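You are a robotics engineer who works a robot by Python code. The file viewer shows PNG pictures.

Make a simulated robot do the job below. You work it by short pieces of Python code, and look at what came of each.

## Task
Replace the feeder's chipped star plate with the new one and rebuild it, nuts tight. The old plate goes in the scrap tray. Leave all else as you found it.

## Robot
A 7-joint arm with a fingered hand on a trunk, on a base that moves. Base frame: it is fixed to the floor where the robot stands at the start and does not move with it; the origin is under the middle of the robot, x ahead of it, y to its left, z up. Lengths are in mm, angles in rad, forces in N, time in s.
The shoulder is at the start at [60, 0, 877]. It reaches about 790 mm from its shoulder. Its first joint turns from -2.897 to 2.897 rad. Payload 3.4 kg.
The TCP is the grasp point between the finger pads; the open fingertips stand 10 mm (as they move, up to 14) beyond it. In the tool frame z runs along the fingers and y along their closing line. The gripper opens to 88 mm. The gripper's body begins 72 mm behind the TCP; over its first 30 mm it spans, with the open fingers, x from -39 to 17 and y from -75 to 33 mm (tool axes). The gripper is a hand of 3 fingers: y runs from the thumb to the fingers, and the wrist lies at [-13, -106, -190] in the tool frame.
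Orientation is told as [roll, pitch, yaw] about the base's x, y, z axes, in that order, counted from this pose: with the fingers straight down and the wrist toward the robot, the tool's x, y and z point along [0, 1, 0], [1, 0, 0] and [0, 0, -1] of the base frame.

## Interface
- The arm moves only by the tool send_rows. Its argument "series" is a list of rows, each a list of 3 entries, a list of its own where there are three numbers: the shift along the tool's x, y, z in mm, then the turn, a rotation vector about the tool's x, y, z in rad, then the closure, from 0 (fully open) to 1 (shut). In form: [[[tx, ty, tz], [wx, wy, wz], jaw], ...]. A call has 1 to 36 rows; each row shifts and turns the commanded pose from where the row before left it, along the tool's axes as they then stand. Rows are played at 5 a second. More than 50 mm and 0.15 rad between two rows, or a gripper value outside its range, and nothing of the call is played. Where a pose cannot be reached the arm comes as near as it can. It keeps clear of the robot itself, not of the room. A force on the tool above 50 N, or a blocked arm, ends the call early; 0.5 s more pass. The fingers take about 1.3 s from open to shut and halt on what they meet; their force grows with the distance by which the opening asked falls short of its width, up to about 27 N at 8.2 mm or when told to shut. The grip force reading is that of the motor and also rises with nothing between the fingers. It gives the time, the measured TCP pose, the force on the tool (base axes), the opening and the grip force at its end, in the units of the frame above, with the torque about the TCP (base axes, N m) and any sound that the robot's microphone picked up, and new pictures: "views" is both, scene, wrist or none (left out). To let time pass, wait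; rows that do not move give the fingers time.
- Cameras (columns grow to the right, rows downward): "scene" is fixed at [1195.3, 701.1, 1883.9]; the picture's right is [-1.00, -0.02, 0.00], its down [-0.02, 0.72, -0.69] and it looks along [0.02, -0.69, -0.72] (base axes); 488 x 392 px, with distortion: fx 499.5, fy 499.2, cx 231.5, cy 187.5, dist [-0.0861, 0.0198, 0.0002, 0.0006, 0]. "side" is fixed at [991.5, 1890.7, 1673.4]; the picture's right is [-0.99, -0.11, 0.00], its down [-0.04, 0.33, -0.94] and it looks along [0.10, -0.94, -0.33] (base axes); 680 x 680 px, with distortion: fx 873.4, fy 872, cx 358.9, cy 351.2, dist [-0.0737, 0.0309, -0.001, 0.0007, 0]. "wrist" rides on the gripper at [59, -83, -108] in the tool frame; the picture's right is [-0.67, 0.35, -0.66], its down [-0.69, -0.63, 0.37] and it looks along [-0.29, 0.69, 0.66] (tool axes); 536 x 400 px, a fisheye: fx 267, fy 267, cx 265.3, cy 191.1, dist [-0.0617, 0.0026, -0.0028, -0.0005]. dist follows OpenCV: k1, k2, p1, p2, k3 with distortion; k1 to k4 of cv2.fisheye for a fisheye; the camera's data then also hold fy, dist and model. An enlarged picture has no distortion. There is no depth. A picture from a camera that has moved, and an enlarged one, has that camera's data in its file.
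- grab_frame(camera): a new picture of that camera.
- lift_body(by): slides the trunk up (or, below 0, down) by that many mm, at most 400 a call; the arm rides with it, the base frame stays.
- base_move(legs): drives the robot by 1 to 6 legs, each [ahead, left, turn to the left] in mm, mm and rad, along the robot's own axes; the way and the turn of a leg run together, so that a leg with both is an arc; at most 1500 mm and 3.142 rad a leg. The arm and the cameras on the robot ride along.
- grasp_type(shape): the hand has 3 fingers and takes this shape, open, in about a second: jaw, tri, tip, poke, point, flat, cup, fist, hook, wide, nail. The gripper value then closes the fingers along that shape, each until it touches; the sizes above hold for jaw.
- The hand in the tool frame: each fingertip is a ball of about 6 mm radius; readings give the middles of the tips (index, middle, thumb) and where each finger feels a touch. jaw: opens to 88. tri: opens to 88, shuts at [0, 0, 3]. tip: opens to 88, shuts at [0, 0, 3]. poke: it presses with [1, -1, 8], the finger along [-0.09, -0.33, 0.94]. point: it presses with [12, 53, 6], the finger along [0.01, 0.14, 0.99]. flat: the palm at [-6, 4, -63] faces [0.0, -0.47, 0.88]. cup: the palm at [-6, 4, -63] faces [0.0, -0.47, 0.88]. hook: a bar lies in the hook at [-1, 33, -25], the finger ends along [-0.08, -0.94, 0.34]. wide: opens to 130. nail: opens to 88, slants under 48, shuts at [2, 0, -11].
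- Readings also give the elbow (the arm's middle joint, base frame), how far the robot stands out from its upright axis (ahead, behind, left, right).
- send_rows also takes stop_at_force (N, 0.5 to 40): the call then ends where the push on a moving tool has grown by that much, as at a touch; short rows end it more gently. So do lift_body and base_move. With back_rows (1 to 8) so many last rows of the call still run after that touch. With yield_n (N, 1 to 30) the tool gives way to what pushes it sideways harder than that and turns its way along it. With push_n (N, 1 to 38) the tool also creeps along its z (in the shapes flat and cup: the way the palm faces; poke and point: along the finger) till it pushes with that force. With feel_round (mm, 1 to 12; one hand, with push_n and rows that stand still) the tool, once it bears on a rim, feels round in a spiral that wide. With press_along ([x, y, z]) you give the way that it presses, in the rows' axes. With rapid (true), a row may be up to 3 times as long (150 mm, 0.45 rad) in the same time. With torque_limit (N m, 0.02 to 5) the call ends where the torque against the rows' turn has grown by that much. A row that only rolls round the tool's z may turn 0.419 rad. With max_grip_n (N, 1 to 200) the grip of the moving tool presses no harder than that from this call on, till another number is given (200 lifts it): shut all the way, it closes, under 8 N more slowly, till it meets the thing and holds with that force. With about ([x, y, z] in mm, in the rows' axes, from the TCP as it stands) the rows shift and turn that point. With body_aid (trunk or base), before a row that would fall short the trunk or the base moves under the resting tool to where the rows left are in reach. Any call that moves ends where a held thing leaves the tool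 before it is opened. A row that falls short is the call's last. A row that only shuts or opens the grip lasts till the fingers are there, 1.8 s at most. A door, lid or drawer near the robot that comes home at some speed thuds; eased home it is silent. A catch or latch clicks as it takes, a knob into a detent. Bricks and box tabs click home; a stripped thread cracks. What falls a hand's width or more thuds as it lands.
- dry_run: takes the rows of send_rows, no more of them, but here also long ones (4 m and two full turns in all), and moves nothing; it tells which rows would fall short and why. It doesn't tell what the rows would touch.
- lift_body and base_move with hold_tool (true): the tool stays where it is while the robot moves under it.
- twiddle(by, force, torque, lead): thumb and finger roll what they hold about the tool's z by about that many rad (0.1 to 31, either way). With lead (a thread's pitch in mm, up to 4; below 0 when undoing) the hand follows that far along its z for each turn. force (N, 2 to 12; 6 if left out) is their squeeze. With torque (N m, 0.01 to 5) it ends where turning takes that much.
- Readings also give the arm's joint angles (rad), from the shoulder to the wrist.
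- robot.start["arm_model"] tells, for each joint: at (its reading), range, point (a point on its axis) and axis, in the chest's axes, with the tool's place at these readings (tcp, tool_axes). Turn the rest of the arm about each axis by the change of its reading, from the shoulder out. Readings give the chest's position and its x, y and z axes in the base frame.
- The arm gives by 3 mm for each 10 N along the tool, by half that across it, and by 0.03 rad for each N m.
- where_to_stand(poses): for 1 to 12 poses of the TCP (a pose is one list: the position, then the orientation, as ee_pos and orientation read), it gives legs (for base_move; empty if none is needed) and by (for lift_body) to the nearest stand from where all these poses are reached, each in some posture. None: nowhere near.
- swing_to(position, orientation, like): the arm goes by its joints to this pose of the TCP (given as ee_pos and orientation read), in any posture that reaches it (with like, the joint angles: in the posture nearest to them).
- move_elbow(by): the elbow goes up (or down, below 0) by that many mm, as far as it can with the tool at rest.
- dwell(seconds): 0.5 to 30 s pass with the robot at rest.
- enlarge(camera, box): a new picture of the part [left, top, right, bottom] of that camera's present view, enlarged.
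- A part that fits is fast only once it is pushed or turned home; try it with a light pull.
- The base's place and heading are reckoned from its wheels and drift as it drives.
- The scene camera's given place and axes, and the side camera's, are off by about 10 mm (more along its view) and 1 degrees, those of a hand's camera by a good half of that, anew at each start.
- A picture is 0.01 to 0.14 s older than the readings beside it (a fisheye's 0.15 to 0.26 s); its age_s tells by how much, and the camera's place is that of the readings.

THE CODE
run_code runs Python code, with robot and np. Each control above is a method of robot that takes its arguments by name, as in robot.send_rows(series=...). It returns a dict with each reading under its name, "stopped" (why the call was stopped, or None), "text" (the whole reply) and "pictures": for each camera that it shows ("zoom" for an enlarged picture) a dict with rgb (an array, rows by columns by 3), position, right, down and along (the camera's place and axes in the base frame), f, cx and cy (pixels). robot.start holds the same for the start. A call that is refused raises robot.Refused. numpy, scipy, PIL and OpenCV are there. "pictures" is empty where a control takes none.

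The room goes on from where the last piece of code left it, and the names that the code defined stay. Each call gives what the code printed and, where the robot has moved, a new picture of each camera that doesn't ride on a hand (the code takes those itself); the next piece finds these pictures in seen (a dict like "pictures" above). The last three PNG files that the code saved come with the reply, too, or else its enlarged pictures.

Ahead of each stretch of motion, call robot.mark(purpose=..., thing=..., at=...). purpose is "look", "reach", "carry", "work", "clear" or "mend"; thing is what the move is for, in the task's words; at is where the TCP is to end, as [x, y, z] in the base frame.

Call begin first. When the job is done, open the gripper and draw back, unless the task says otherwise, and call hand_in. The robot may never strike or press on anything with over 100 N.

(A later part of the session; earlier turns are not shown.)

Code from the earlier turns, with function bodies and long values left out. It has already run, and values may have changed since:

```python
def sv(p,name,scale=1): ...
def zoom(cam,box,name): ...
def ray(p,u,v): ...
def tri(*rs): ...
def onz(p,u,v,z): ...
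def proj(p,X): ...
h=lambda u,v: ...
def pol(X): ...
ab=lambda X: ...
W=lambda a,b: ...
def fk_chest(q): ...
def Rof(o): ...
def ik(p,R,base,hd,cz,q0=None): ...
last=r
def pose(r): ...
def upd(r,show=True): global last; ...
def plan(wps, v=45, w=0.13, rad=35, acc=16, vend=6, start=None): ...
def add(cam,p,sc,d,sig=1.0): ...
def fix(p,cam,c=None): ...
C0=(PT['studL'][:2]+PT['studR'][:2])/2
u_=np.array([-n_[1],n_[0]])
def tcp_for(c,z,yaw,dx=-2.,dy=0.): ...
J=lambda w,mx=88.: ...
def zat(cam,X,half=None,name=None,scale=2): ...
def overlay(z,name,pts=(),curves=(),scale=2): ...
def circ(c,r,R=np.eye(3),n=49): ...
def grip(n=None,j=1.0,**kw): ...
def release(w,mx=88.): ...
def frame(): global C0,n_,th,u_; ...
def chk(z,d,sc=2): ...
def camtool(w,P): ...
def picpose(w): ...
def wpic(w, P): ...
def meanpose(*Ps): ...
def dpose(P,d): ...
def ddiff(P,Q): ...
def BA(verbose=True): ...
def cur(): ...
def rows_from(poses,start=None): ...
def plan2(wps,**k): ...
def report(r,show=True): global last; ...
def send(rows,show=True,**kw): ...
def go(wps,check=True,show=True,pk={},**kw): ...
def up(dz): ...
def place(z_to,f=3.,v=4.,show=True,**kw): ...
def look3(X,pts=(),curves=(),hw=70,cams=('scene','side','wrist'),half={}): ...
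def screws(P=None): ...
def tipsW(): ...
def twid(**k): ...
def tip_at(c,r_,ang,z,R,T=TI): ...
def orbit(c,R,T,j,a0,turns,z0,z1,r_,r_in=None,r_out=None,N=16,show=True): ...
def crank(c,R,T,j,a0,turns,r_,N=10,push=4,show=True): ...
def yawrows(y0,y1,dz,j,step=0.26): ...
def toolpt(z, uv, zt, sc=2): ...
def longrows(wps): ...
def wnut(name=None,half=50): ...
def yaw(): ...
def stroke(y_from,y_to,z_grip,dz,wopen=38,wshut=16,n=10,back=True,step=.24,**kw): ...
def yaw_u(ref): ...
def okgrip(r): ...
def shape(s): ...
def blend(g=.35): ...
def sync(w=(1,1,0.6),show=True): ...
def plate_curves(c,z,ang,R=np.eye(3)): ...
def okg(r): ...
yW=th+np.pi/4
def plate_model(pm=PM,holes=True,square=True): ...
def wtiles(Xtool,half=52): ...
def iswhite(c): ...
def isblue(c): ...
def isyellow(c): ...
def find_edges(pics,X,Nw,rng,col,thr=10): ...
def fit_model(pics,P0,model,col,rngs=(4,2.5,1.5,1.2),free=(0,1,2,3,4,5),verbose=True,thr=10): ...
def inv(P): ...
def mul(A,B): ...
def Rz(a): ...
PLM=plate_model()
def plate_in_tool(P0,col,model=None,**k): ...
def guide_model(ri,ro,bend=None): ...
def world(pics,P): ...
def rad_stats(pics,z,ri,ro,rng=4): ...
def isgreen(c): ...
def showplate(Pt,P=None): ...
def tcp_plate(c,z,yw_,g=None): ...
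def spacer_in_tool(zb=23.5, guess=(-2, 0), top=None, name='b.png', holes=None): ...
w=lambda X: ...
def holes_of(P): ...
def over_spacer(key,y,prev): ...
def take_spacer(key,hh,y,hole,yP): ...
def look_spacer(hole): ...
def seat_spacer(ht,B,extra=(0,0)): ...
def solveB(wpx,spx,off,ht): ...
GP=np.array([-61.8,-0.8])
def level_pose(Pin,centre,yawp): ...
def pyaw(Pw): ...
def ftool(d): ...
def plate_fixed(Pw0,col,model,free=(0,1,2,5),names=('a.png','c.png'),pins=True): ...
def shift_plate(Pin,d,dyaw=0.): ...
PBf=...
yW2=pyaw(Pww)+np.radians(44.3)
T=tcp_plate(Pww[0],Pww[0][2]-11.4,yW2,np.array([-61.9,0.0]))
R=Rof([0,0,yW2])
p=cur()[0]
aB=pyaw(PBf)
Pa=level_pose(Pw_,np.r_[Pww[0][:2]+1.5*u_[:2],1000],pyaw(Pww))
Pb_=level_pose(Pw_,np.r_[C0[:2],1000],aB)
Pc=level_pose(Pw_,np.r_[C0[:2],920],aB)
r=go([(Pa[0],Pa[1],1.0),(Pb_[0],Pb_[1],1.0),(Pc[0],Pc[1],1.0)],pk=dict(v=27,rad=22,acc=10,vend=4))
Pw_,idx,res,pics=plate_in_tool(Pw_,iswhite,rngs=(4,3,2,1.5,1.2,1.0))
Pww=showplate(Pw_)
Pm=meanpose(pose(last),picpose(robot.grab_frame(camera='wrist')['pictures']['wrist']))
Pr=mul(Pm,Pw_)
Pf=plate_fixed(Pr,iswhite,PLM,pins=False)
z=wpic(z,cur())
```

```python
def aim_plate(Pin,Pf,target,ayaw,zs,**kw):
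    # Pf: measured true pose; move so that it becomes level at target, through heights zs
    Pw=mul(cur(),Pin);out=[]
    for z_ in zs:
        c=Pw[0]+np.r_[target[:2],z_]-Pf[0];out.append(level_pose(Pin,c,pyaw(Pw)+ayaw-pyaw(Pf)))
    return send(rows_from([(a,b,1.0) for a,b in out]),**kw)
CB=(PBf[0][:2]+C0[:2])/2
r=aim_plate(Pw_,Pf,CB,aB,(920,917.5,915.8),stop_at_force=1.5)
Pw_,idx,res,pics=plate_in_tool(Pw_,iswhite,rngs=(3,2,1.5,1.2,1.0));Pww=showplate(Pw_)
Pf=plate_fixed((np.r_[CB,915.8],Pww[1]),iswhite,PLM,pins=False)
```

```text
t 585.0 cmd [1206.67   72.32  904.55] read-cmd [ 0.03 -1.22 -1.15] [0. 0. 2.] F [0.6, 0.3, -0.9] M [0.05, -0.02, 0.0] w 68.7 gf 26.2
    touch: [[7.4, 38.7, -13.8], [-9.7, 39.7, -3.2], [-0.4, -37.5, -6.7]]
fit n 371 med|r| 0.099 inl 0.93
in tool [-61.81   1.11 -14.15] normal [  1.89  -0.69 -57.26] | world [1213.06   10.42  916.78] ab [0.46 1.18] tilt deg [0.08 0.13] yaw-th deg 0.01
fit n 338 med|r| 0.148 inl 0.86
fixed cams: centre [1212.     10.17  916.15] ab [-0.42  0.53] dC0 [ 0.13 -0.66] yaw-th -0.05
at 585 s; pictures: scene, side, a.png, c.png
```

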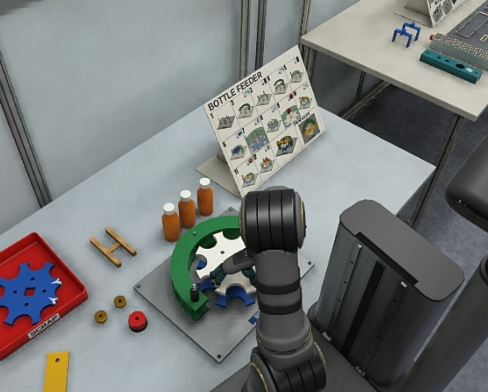

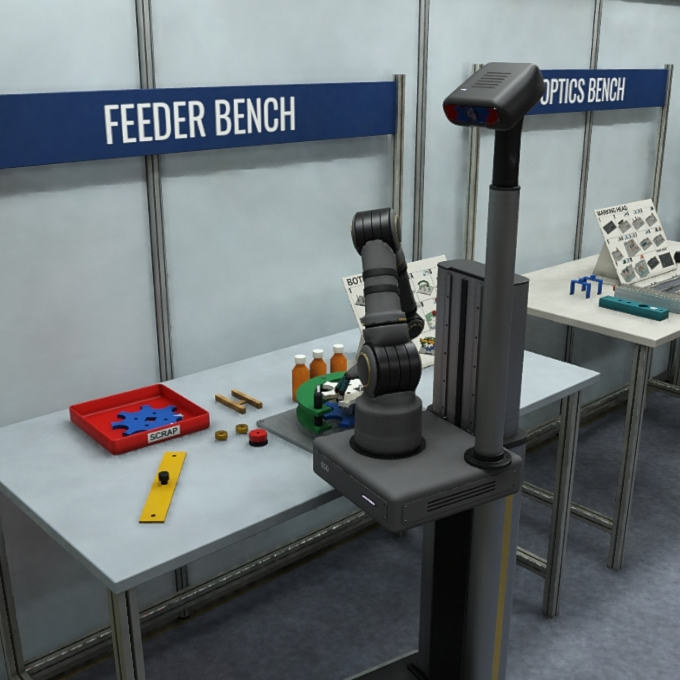

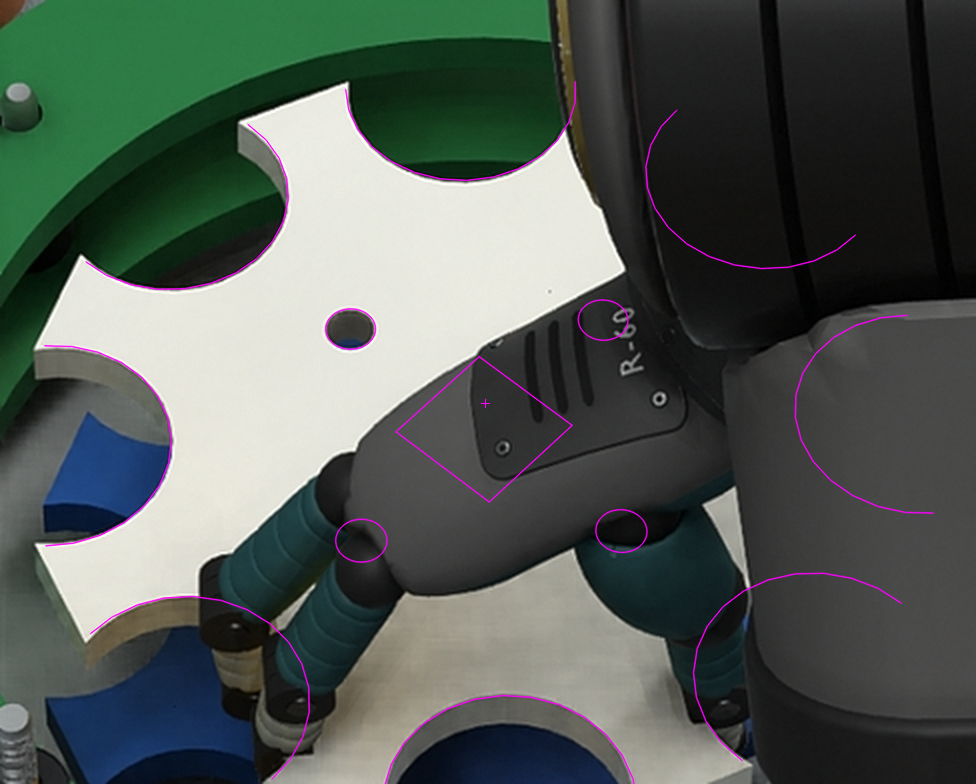

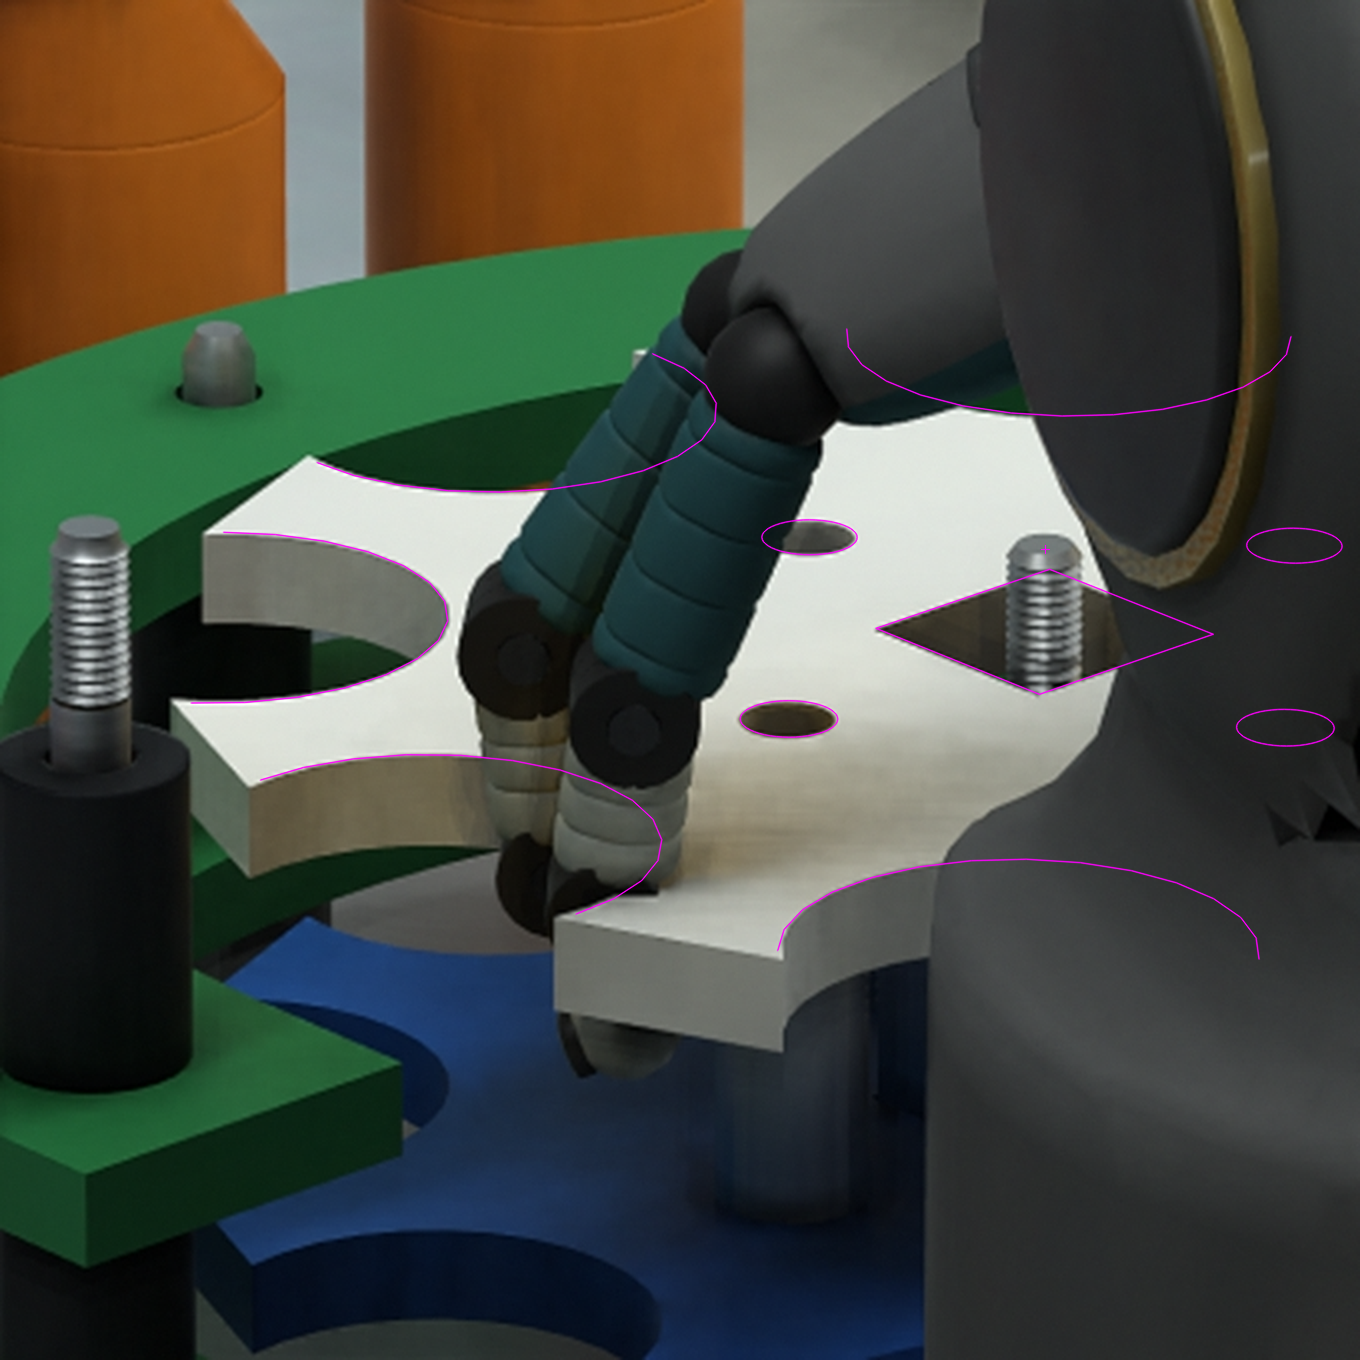

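```python
r=aim_plate(Pw_,Pf,CB,aB,(914.5,912.5,910.5,908.5,906.5,905.0,905.0,905.0),stop_at_force=2.2)
if 'mean force' in r: ftool(r)
Pw_,idx,res,pics=plate_in_tool(Pw_,iswhite,rngs=(4,3,2,1.5,1.2,1.0));Pww=showplate(Pw_)
Pf=plate_fixed((np.r_[CB,Pww[0][2]-0.6],Pww[1]),iswhite,PLM,pins=False)
z=zat('wrist',Pww[0],half=60,name='b.png')
```

```text
t 587.2 cmd [1206.39   72.95  893.54] read-cmd [ 0.01 -1.85  1.06] [-7.  3. -5.] F [0.7, -0.3, 0.1] M [0.0, 0.02, -0.08] w 68.6 gf 27.0
    mean force: [-0.19, -0.71, -0.28] | touch: [[6.3, 37.9, -12.0], [-9.9, 39.1, -3.3], [1.8, -38.1, -6.4]]
   F(tool-level x,y,z) [-0.69 -0.25  0.28] M [0.02 0.   0.08]
fit n 321 med|r| 0.103 inl 0.95
in tool [-60.69   0.64 -19.36] normal [  6.75  -0.82 -56.89] | world [1212.51   11.96  910.87] ab [ 1.29 -0.23] tilt deg [-0.55  4.84] yaw-th deg -0.03
fit n 353 med|r| 0.137 inl 0.89
fixed cams: centre [1211.67   11.66  911.06] ab [ 0.52 -0.69] dC0 [-0.19  0.84] yaw-th -0.24
at 587 s; pictures: scene, side, a.png, c.png, b.png
```

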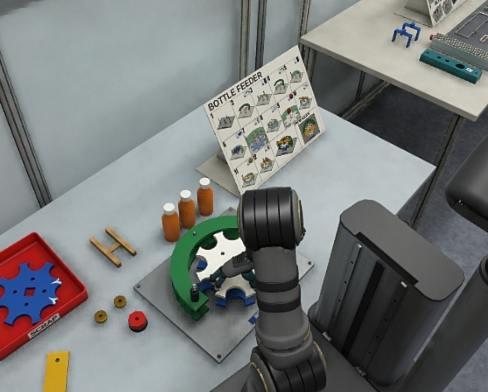

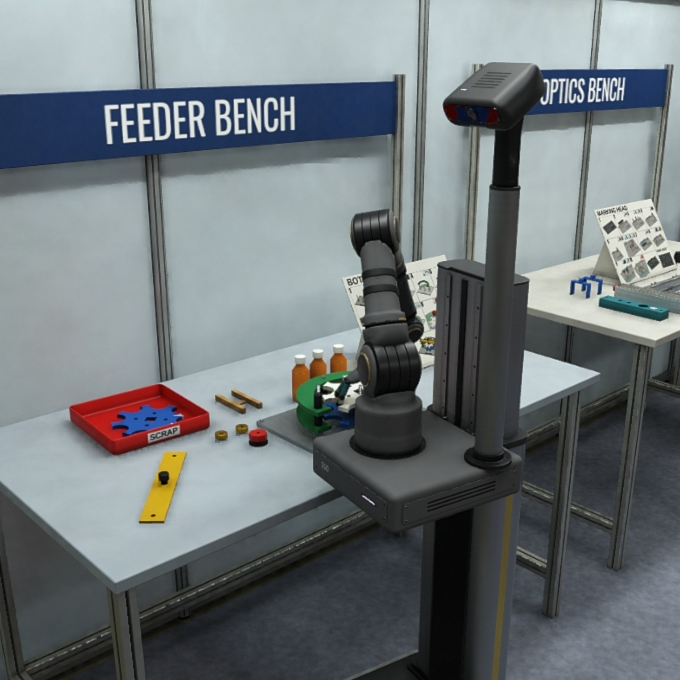

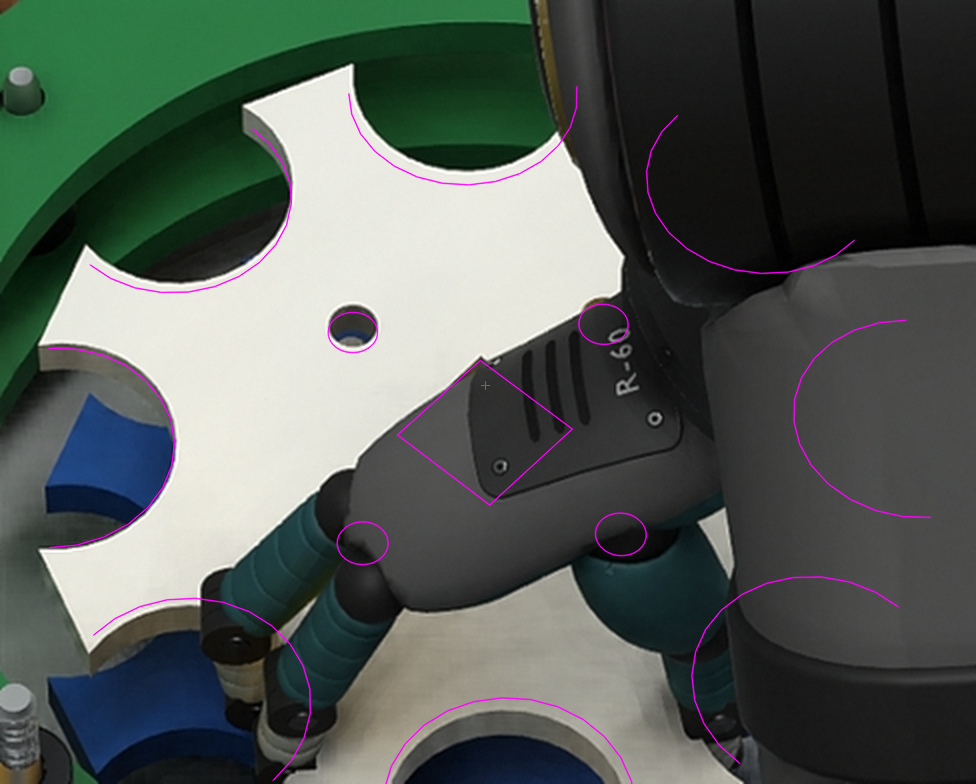

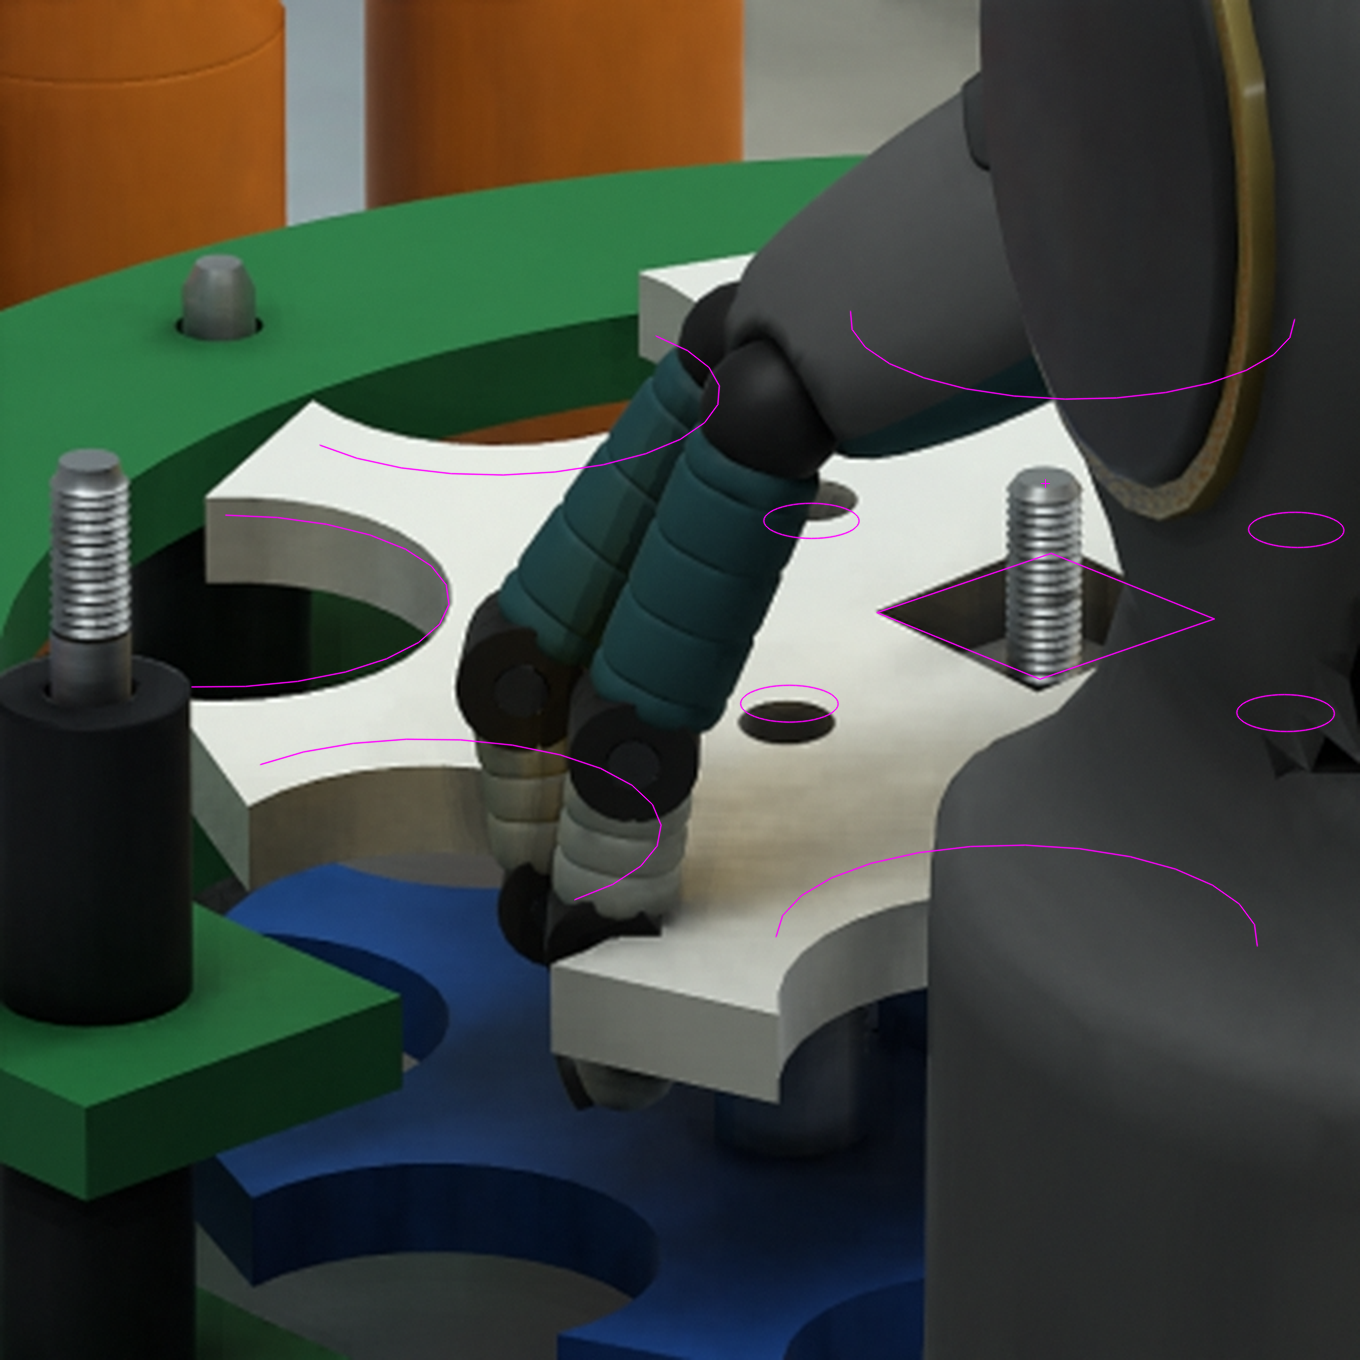

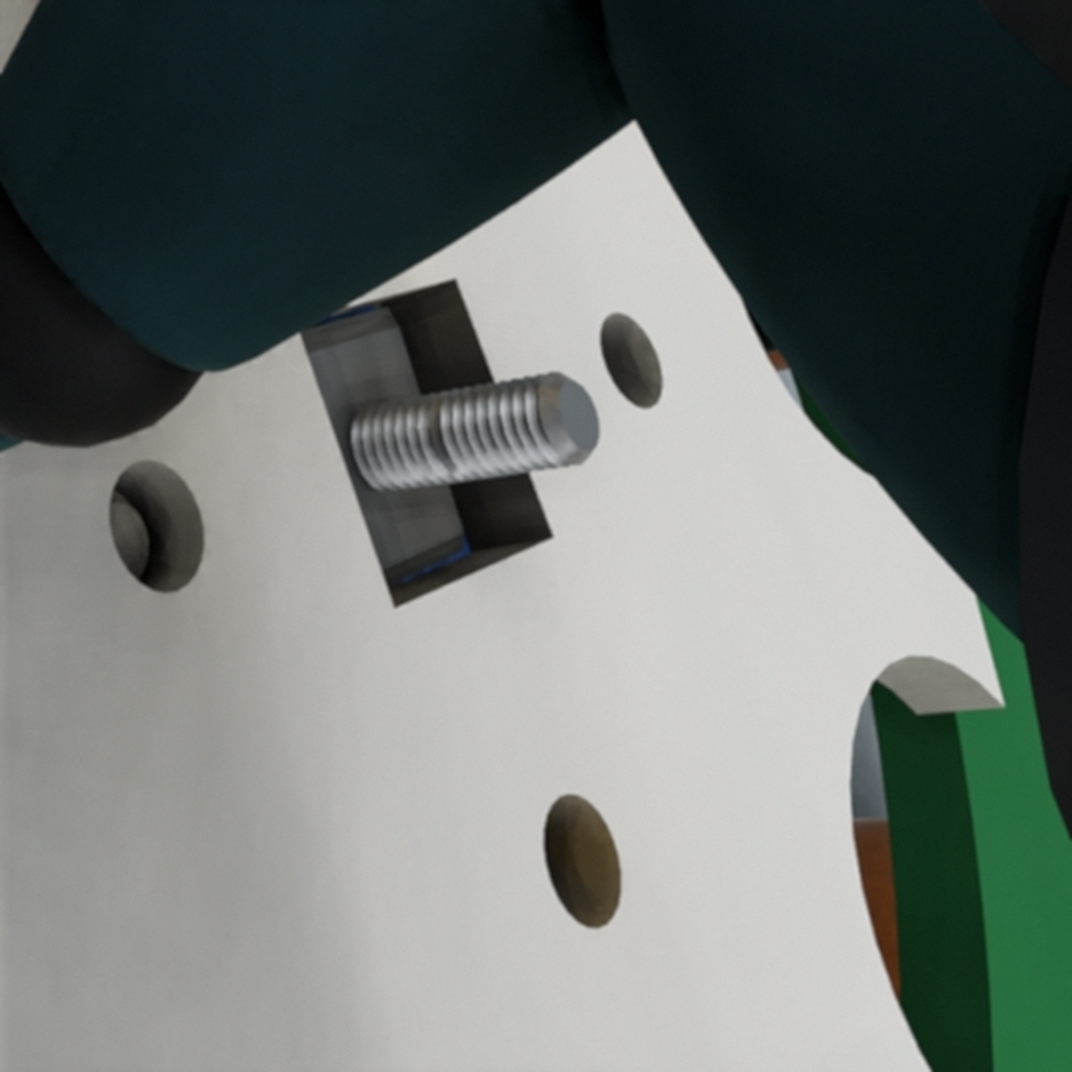

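```python
robot.mark(purpose='work',thing='white star plate',at=[float(x) for x in cur()[0]])
def about_c(c,d,dy):
    p,R=cur();Rr=Rz(dy);return (np.r_[c[:2],0]+Rr@(p-np.r_[c[:2],0])+np.array(d,float),Rr@R)
tx,ty=cur()[1][:,0].copy(),cur()[1][:,1].copy();tx[2]=0;ty[2]=0
ps=[about_c(CB,-0.3*tx+[0,0,1.5],np.radians(-0.2)),about_c(CB,-0.5*tx-0.1*ty+[0,0,2.5],np.radians(-0.45))]
r=send(rows_from([(a,b,1.0) for a,b in ps+[ps[-1]]*3]));ftool(r)
Pw_,idx,res,pics=plate_in_tool(Pw_,iswhite,rngs=(6,5,4,3,2,1.5,1.2,1.0));Pww=showplate(Pw_)
Pf=plate_fixed((np.r_[CB,Pww[0][2]],Pww[1]),iswhite,PLM,pins=False)
z=zat('wrist',Pww[0],half=60,name='b.png')
```

```text
t 588.3 cmd [1206.83   72.49  896.04] read-cmd [ 1.07 -0.79 -1.94] [-3.  2. -0.] F [-1.1, -1.3, -1.3] M [0.03, 0.02, -0.06] w 68.5 gf 27.2
    mean force: [-1.77, -2.0, -0.91] | touch: [[7.6, 37.6, -11.4], [-10.1, 39.2, -3.9], [1.4, -38.3, -5.8]]
   F(tool-level x,y,z) [-1.86 -1.92  0.91] M [0.02 0.03 0.06]
fit n 359 med|r| 0.115 inl 0.96
in tool [-60.87  -0.01 -18.33] normal [  5.78  -0.87 -57.  ] | world [1211.81   11.25  912.34] ab [ 0.29 -0.31] tilt deg [-0.48  3.87] yaw-th deg -0.97
fit n 335 med|r| 0.127 inl 0.9
fixed cams: centre [1211.65   11.45  911.6 ] ab [ 0.35 -0.56] dC0 [-0.21  0.62] yaw-th -0.87
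at 588 s; pictures: scene, side, a.png, c.png, b.png
```

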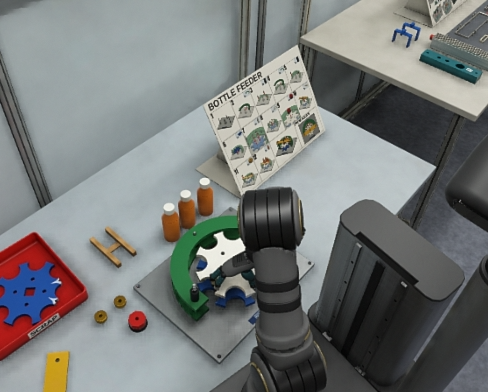

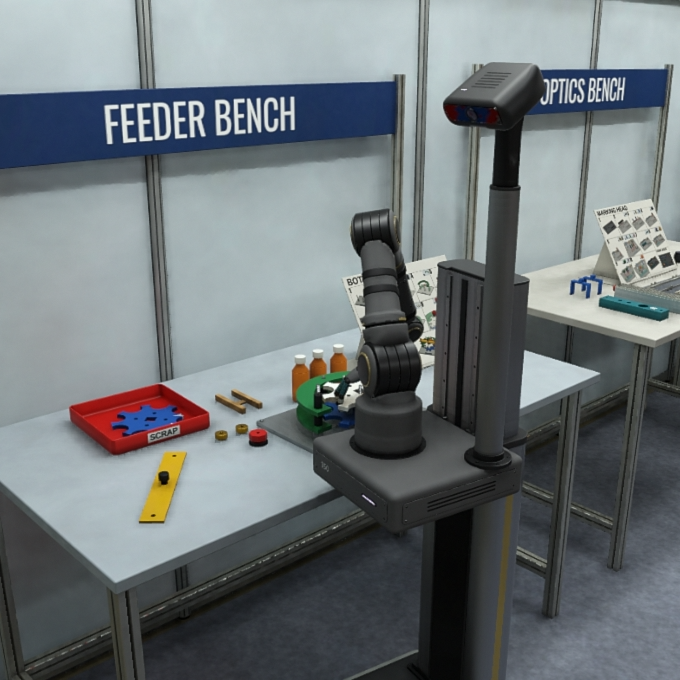

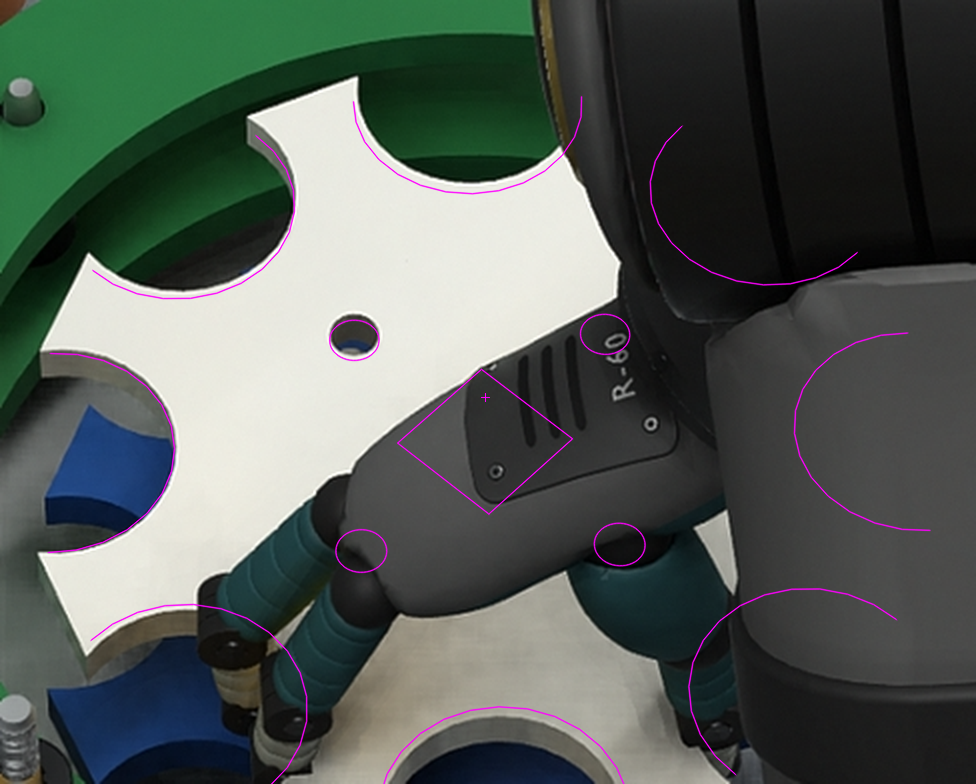

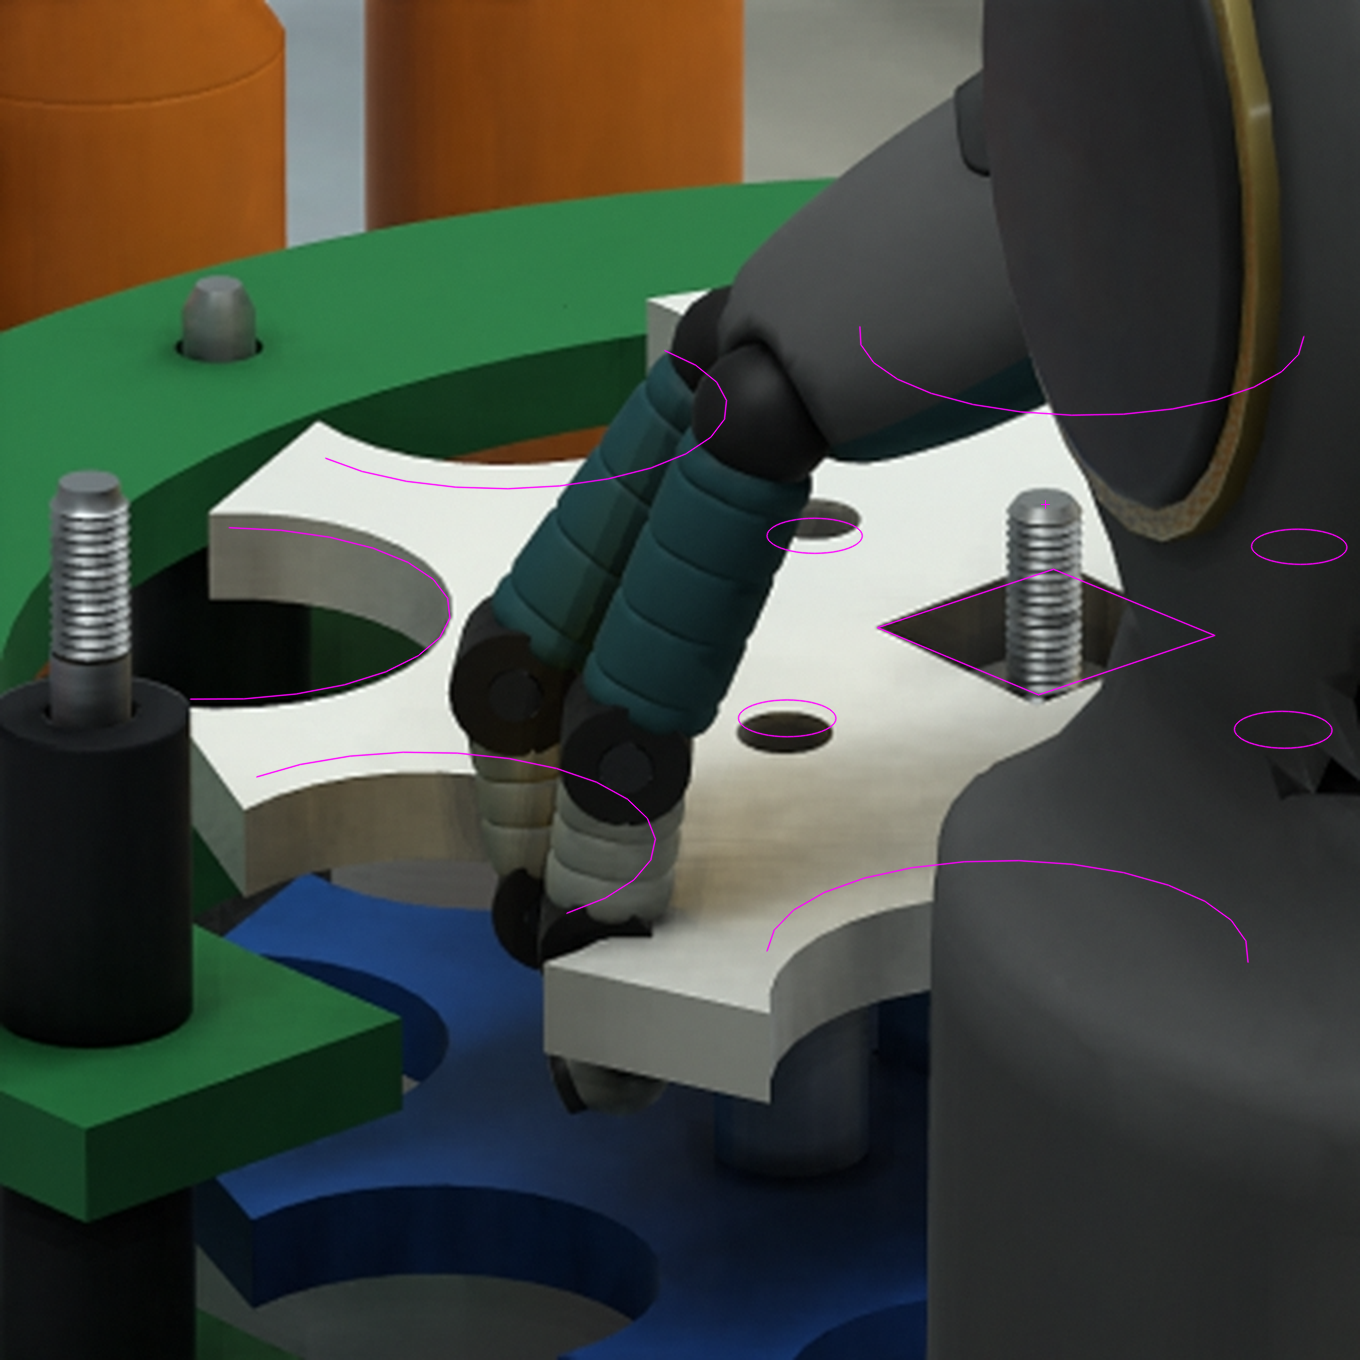

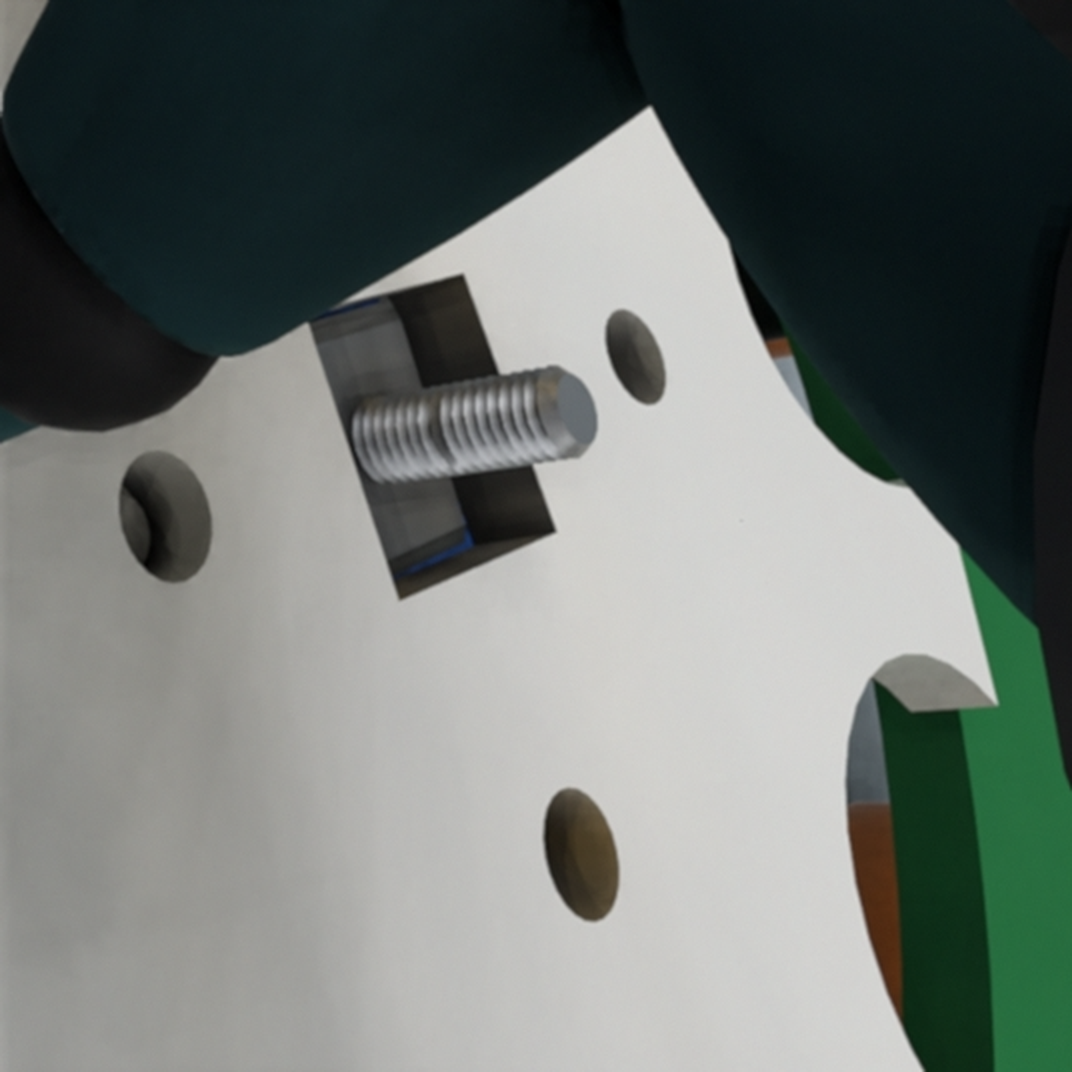

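```python
ps=[about_c(CB,-0.5*u_[:2].tolist()[0]*np.array([1,0,0])-0.5*u_[1]*np.array([0,1,0]),np.radians(0.1)),about_c(CB,-0.9*np.r_[u_[:2],0],np.radians(0.2))]
r=send(rows_from([(a,b,1.0) for a,b in ps+[ps[-1]]*3]));ftool(r)
Pw_,idx,res,pics=plate_in_tool(Pw_,iswhite,rngs=(6,5,4,3,2,1.5,1.2,1.0));Pww=showplate(Pw_)
Pf=plate_fixed((np.r_[CB,Pww[0][2]],Pww[1]),iswhite,PLM,pins=False)
z=zat('wrist',Pww[0],half=60,name='b.png')
```

```text
t 589.4 cmd [1206.03   71.78  896.04] read-cmd [ 1.97  0.12 -1.94] [-3.  2. -4.] F [-1.1, -1.4, -0.4] M [0.01, 0.02, -0.08] w 68.6 gf 26.8
    mean force: [-0.8, -0.9, -0.56] | touch: [[6.9, 38.0, -11.7], [-11.3, 37.9, -4.3], [1.3, -38.6, -7.6]]
   F(tool-level x,y,z) [-0.83 -0.87  0.56] M [0.02 0.01 0.08]
fit n 364 med|r| 0.103 inl 0.94
in tool [-61.11  -0.11 -18.16] normal [  5.51  -0.75 -57.03] | world [1211.16   10.31  912.17] ab [-0.85 -0.21] tilt deg [-0.36  3.61] yaw-th deg -0.61
fit n 335 med|r| 0.132 inl 0.89
fixed cams: centre [1211.71   11.37  911.61] ab [ 0.33 -0.47] dC0 [-0.15  0.55] yaw-th -0.85
at 589 s; pictures: scene, side, a.png, c.png, b.png
```

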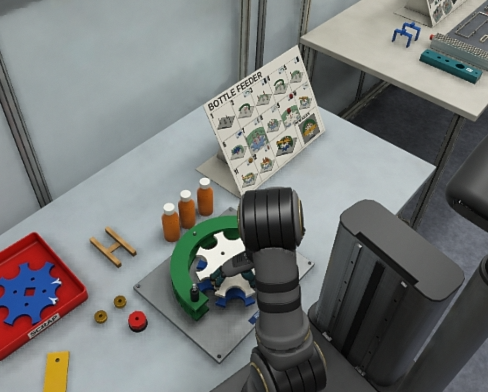

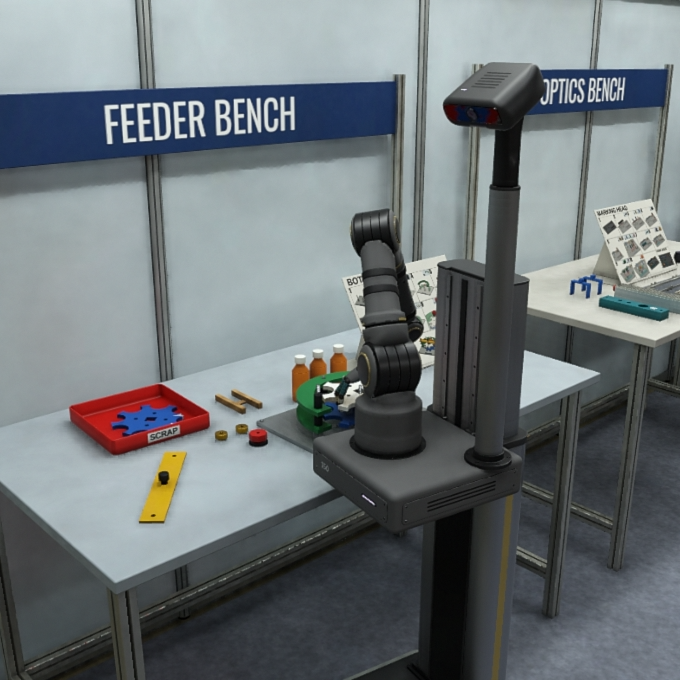

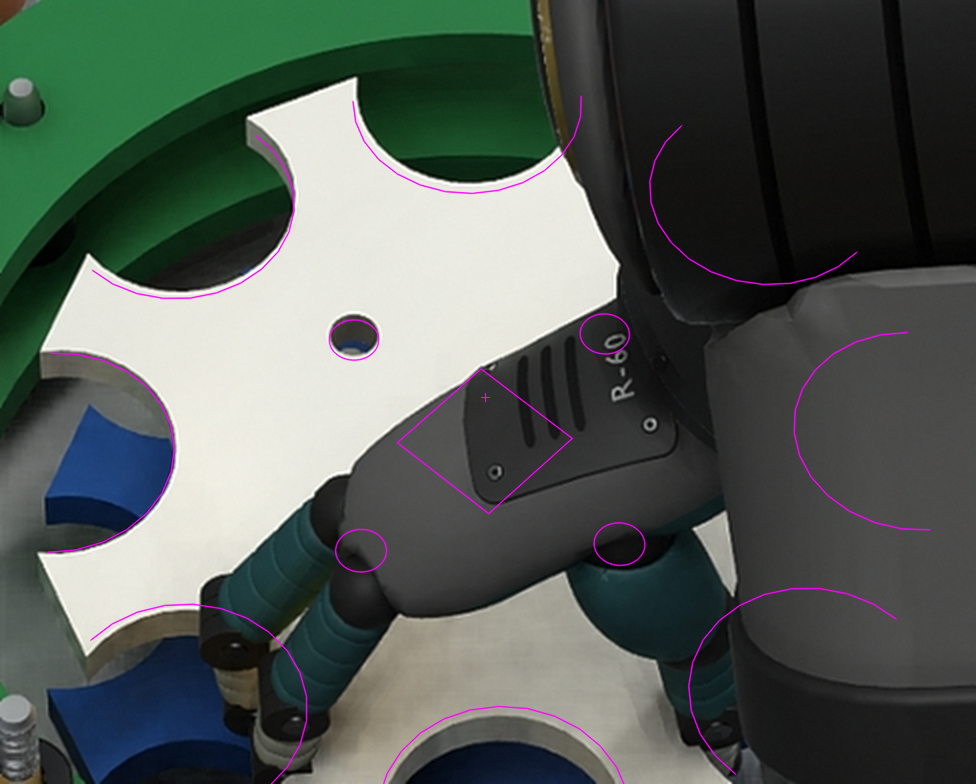

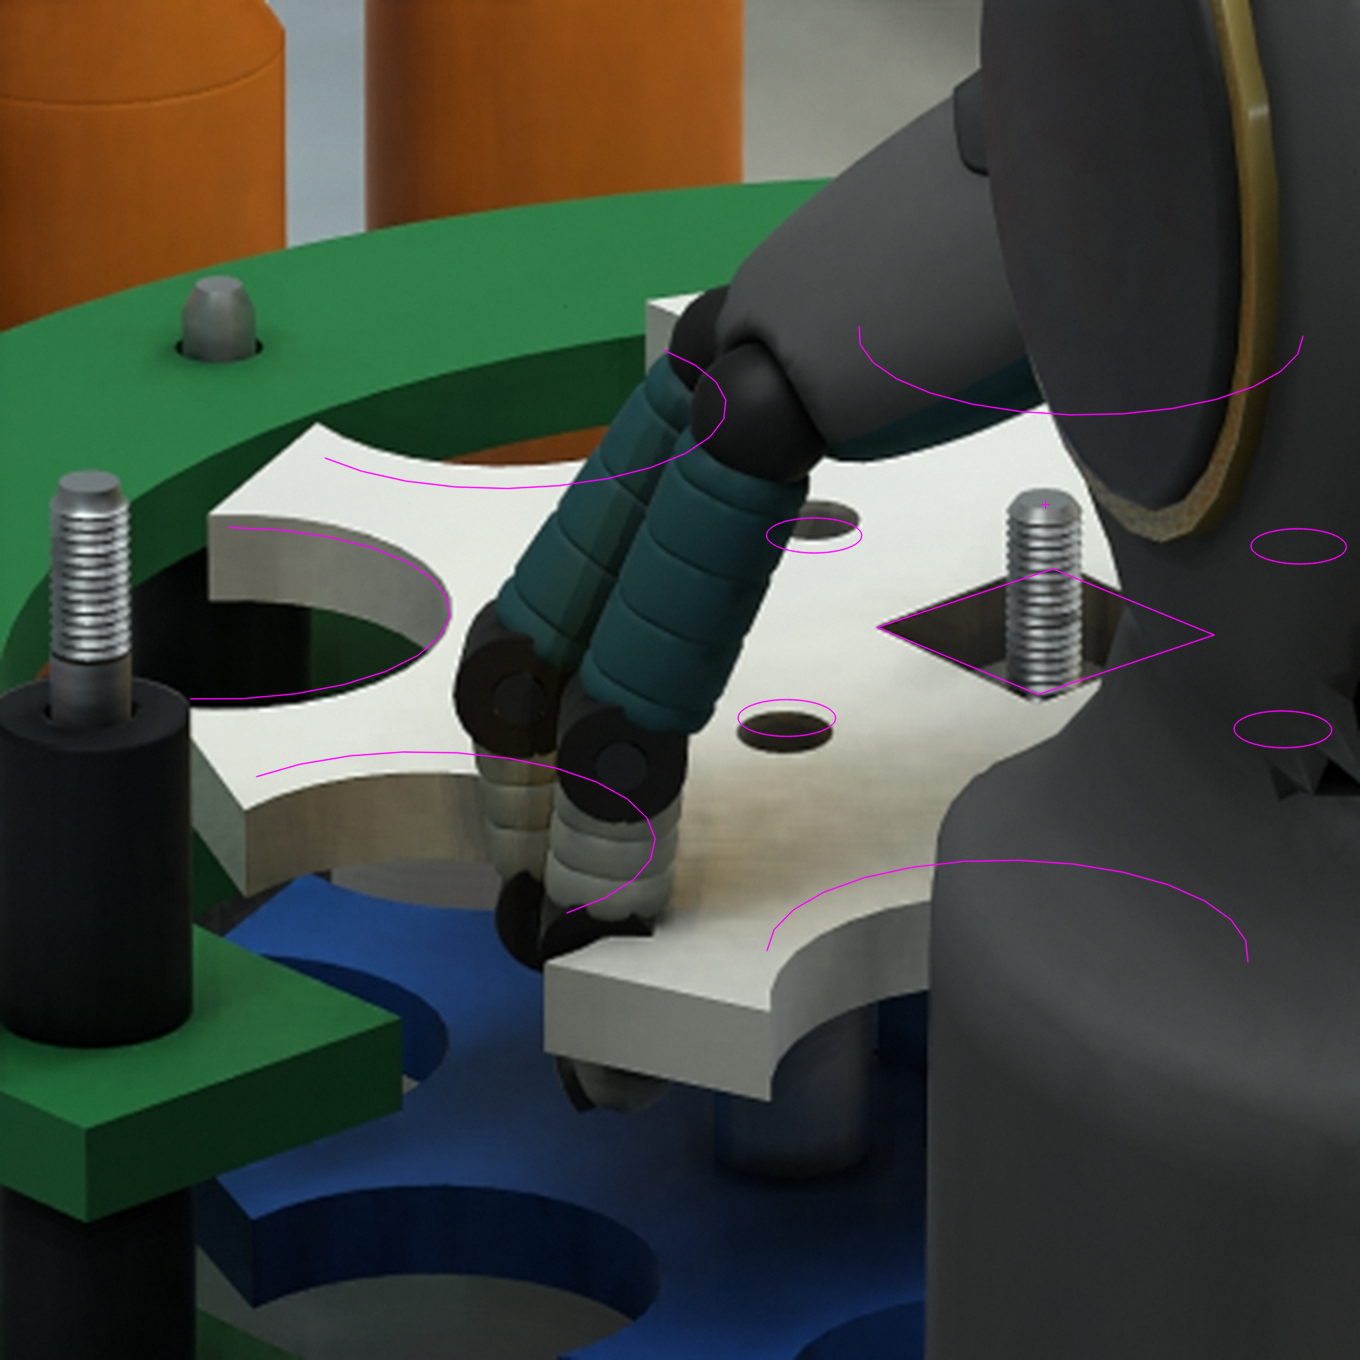

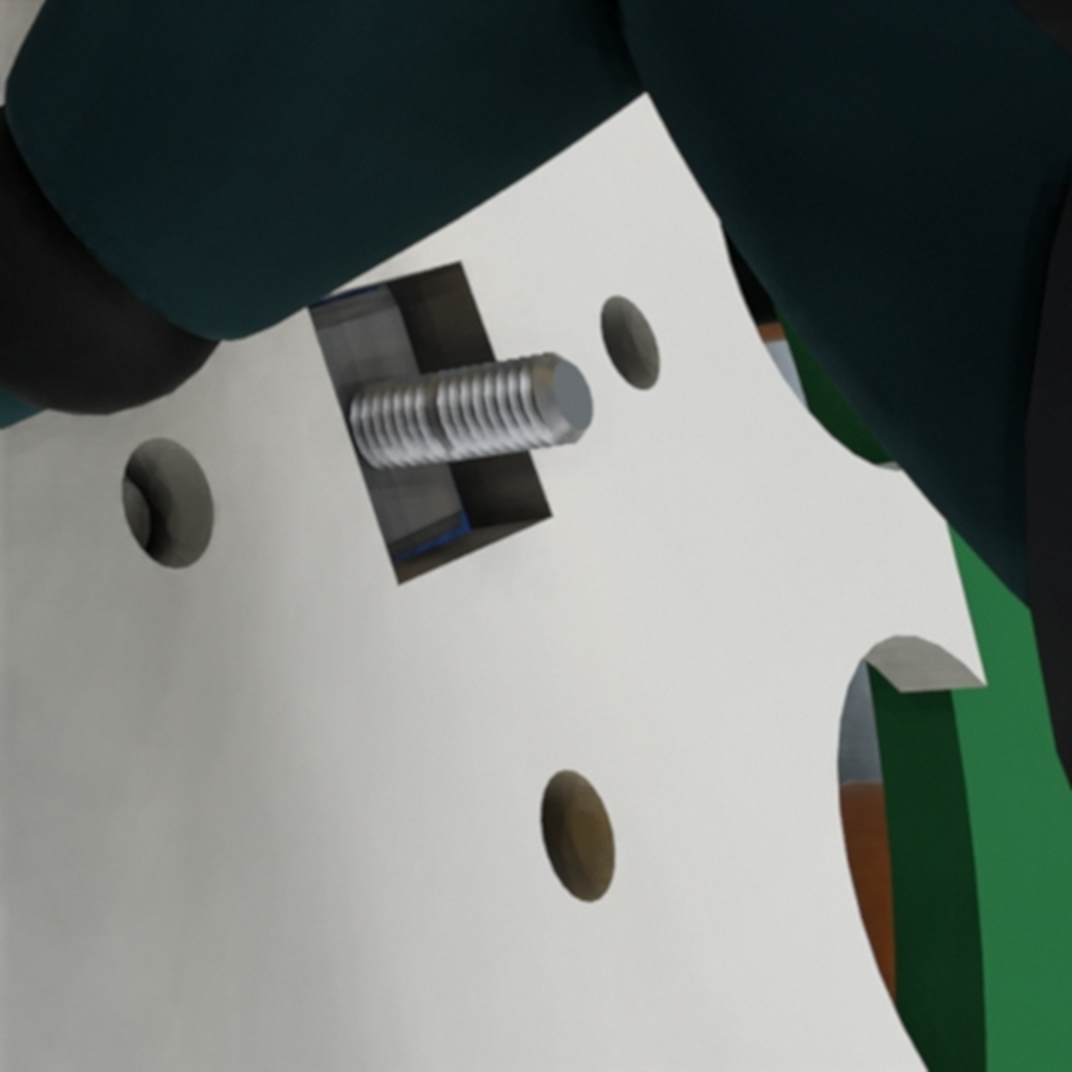

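```python
U=np.r_[u_[:2],0]
ps=[about_c(CB,-0.7*U,np.radians(0.15)),about_c(CB,-1.3*U+[0,0,-0.8],np.radians(0.3))]
r=send(rows_from([(a,b,1.0) for a,b in ps+[ps[-1]]*3]));ftool(r)
Pw_,idx,res,pics=plate_in_tool(Pw_,iswhite,rngs=(7,6,5,4,3,2,1.5,1.2,1.0));Pww=showplate(Pw_)
Pf=plate_fixed((np.r_[CB,Pww[0][2]],Pww[1]),iswhite,PLM,pins=False)
z=zat('wrist',Pww[0],half=60,name='b.png')
```

```text
t 590.8 cmd [1204.88   70.75  895.24] read-cmd [ 1.52  0.55 -1.24] [-0.  3.  0.] F [-0.9, -0.3, -1.0] M [0.1, 0.0, 0.0] w 68.5 gf 27.3
    mean force: [-0.46, 0.6, -0.93] | touch: [[7.6, 38.5, -12.6], [-10.1, 38.7, -2.7], [0.3, -37.5, -7.3]]
   F(tool-level x,y,z) [ 0.64 -0.41  0.93] M [-0.01  0.1   0.  ]
fit n 364 med|r| 0.101 inl 0.93
in tool [-62.08   1.35 -14.37] normal [  2.02  -0.9  -57.26] | world [1211.8     8.59  907.53] ab [-1.75  1.38] tilt deg [-0.22  0.11] yaw-th deg 0.7
fit n 337 med|r| 0.144 inl 0.86
fixed cams: centre [1211.86   10.27  906.3 ] ab [-0.43  0.35] dC0 [-0.   -0.55] yaw-th 0.57
at 591 s; pictures: scene, side, a.png, c.png, b.png
```

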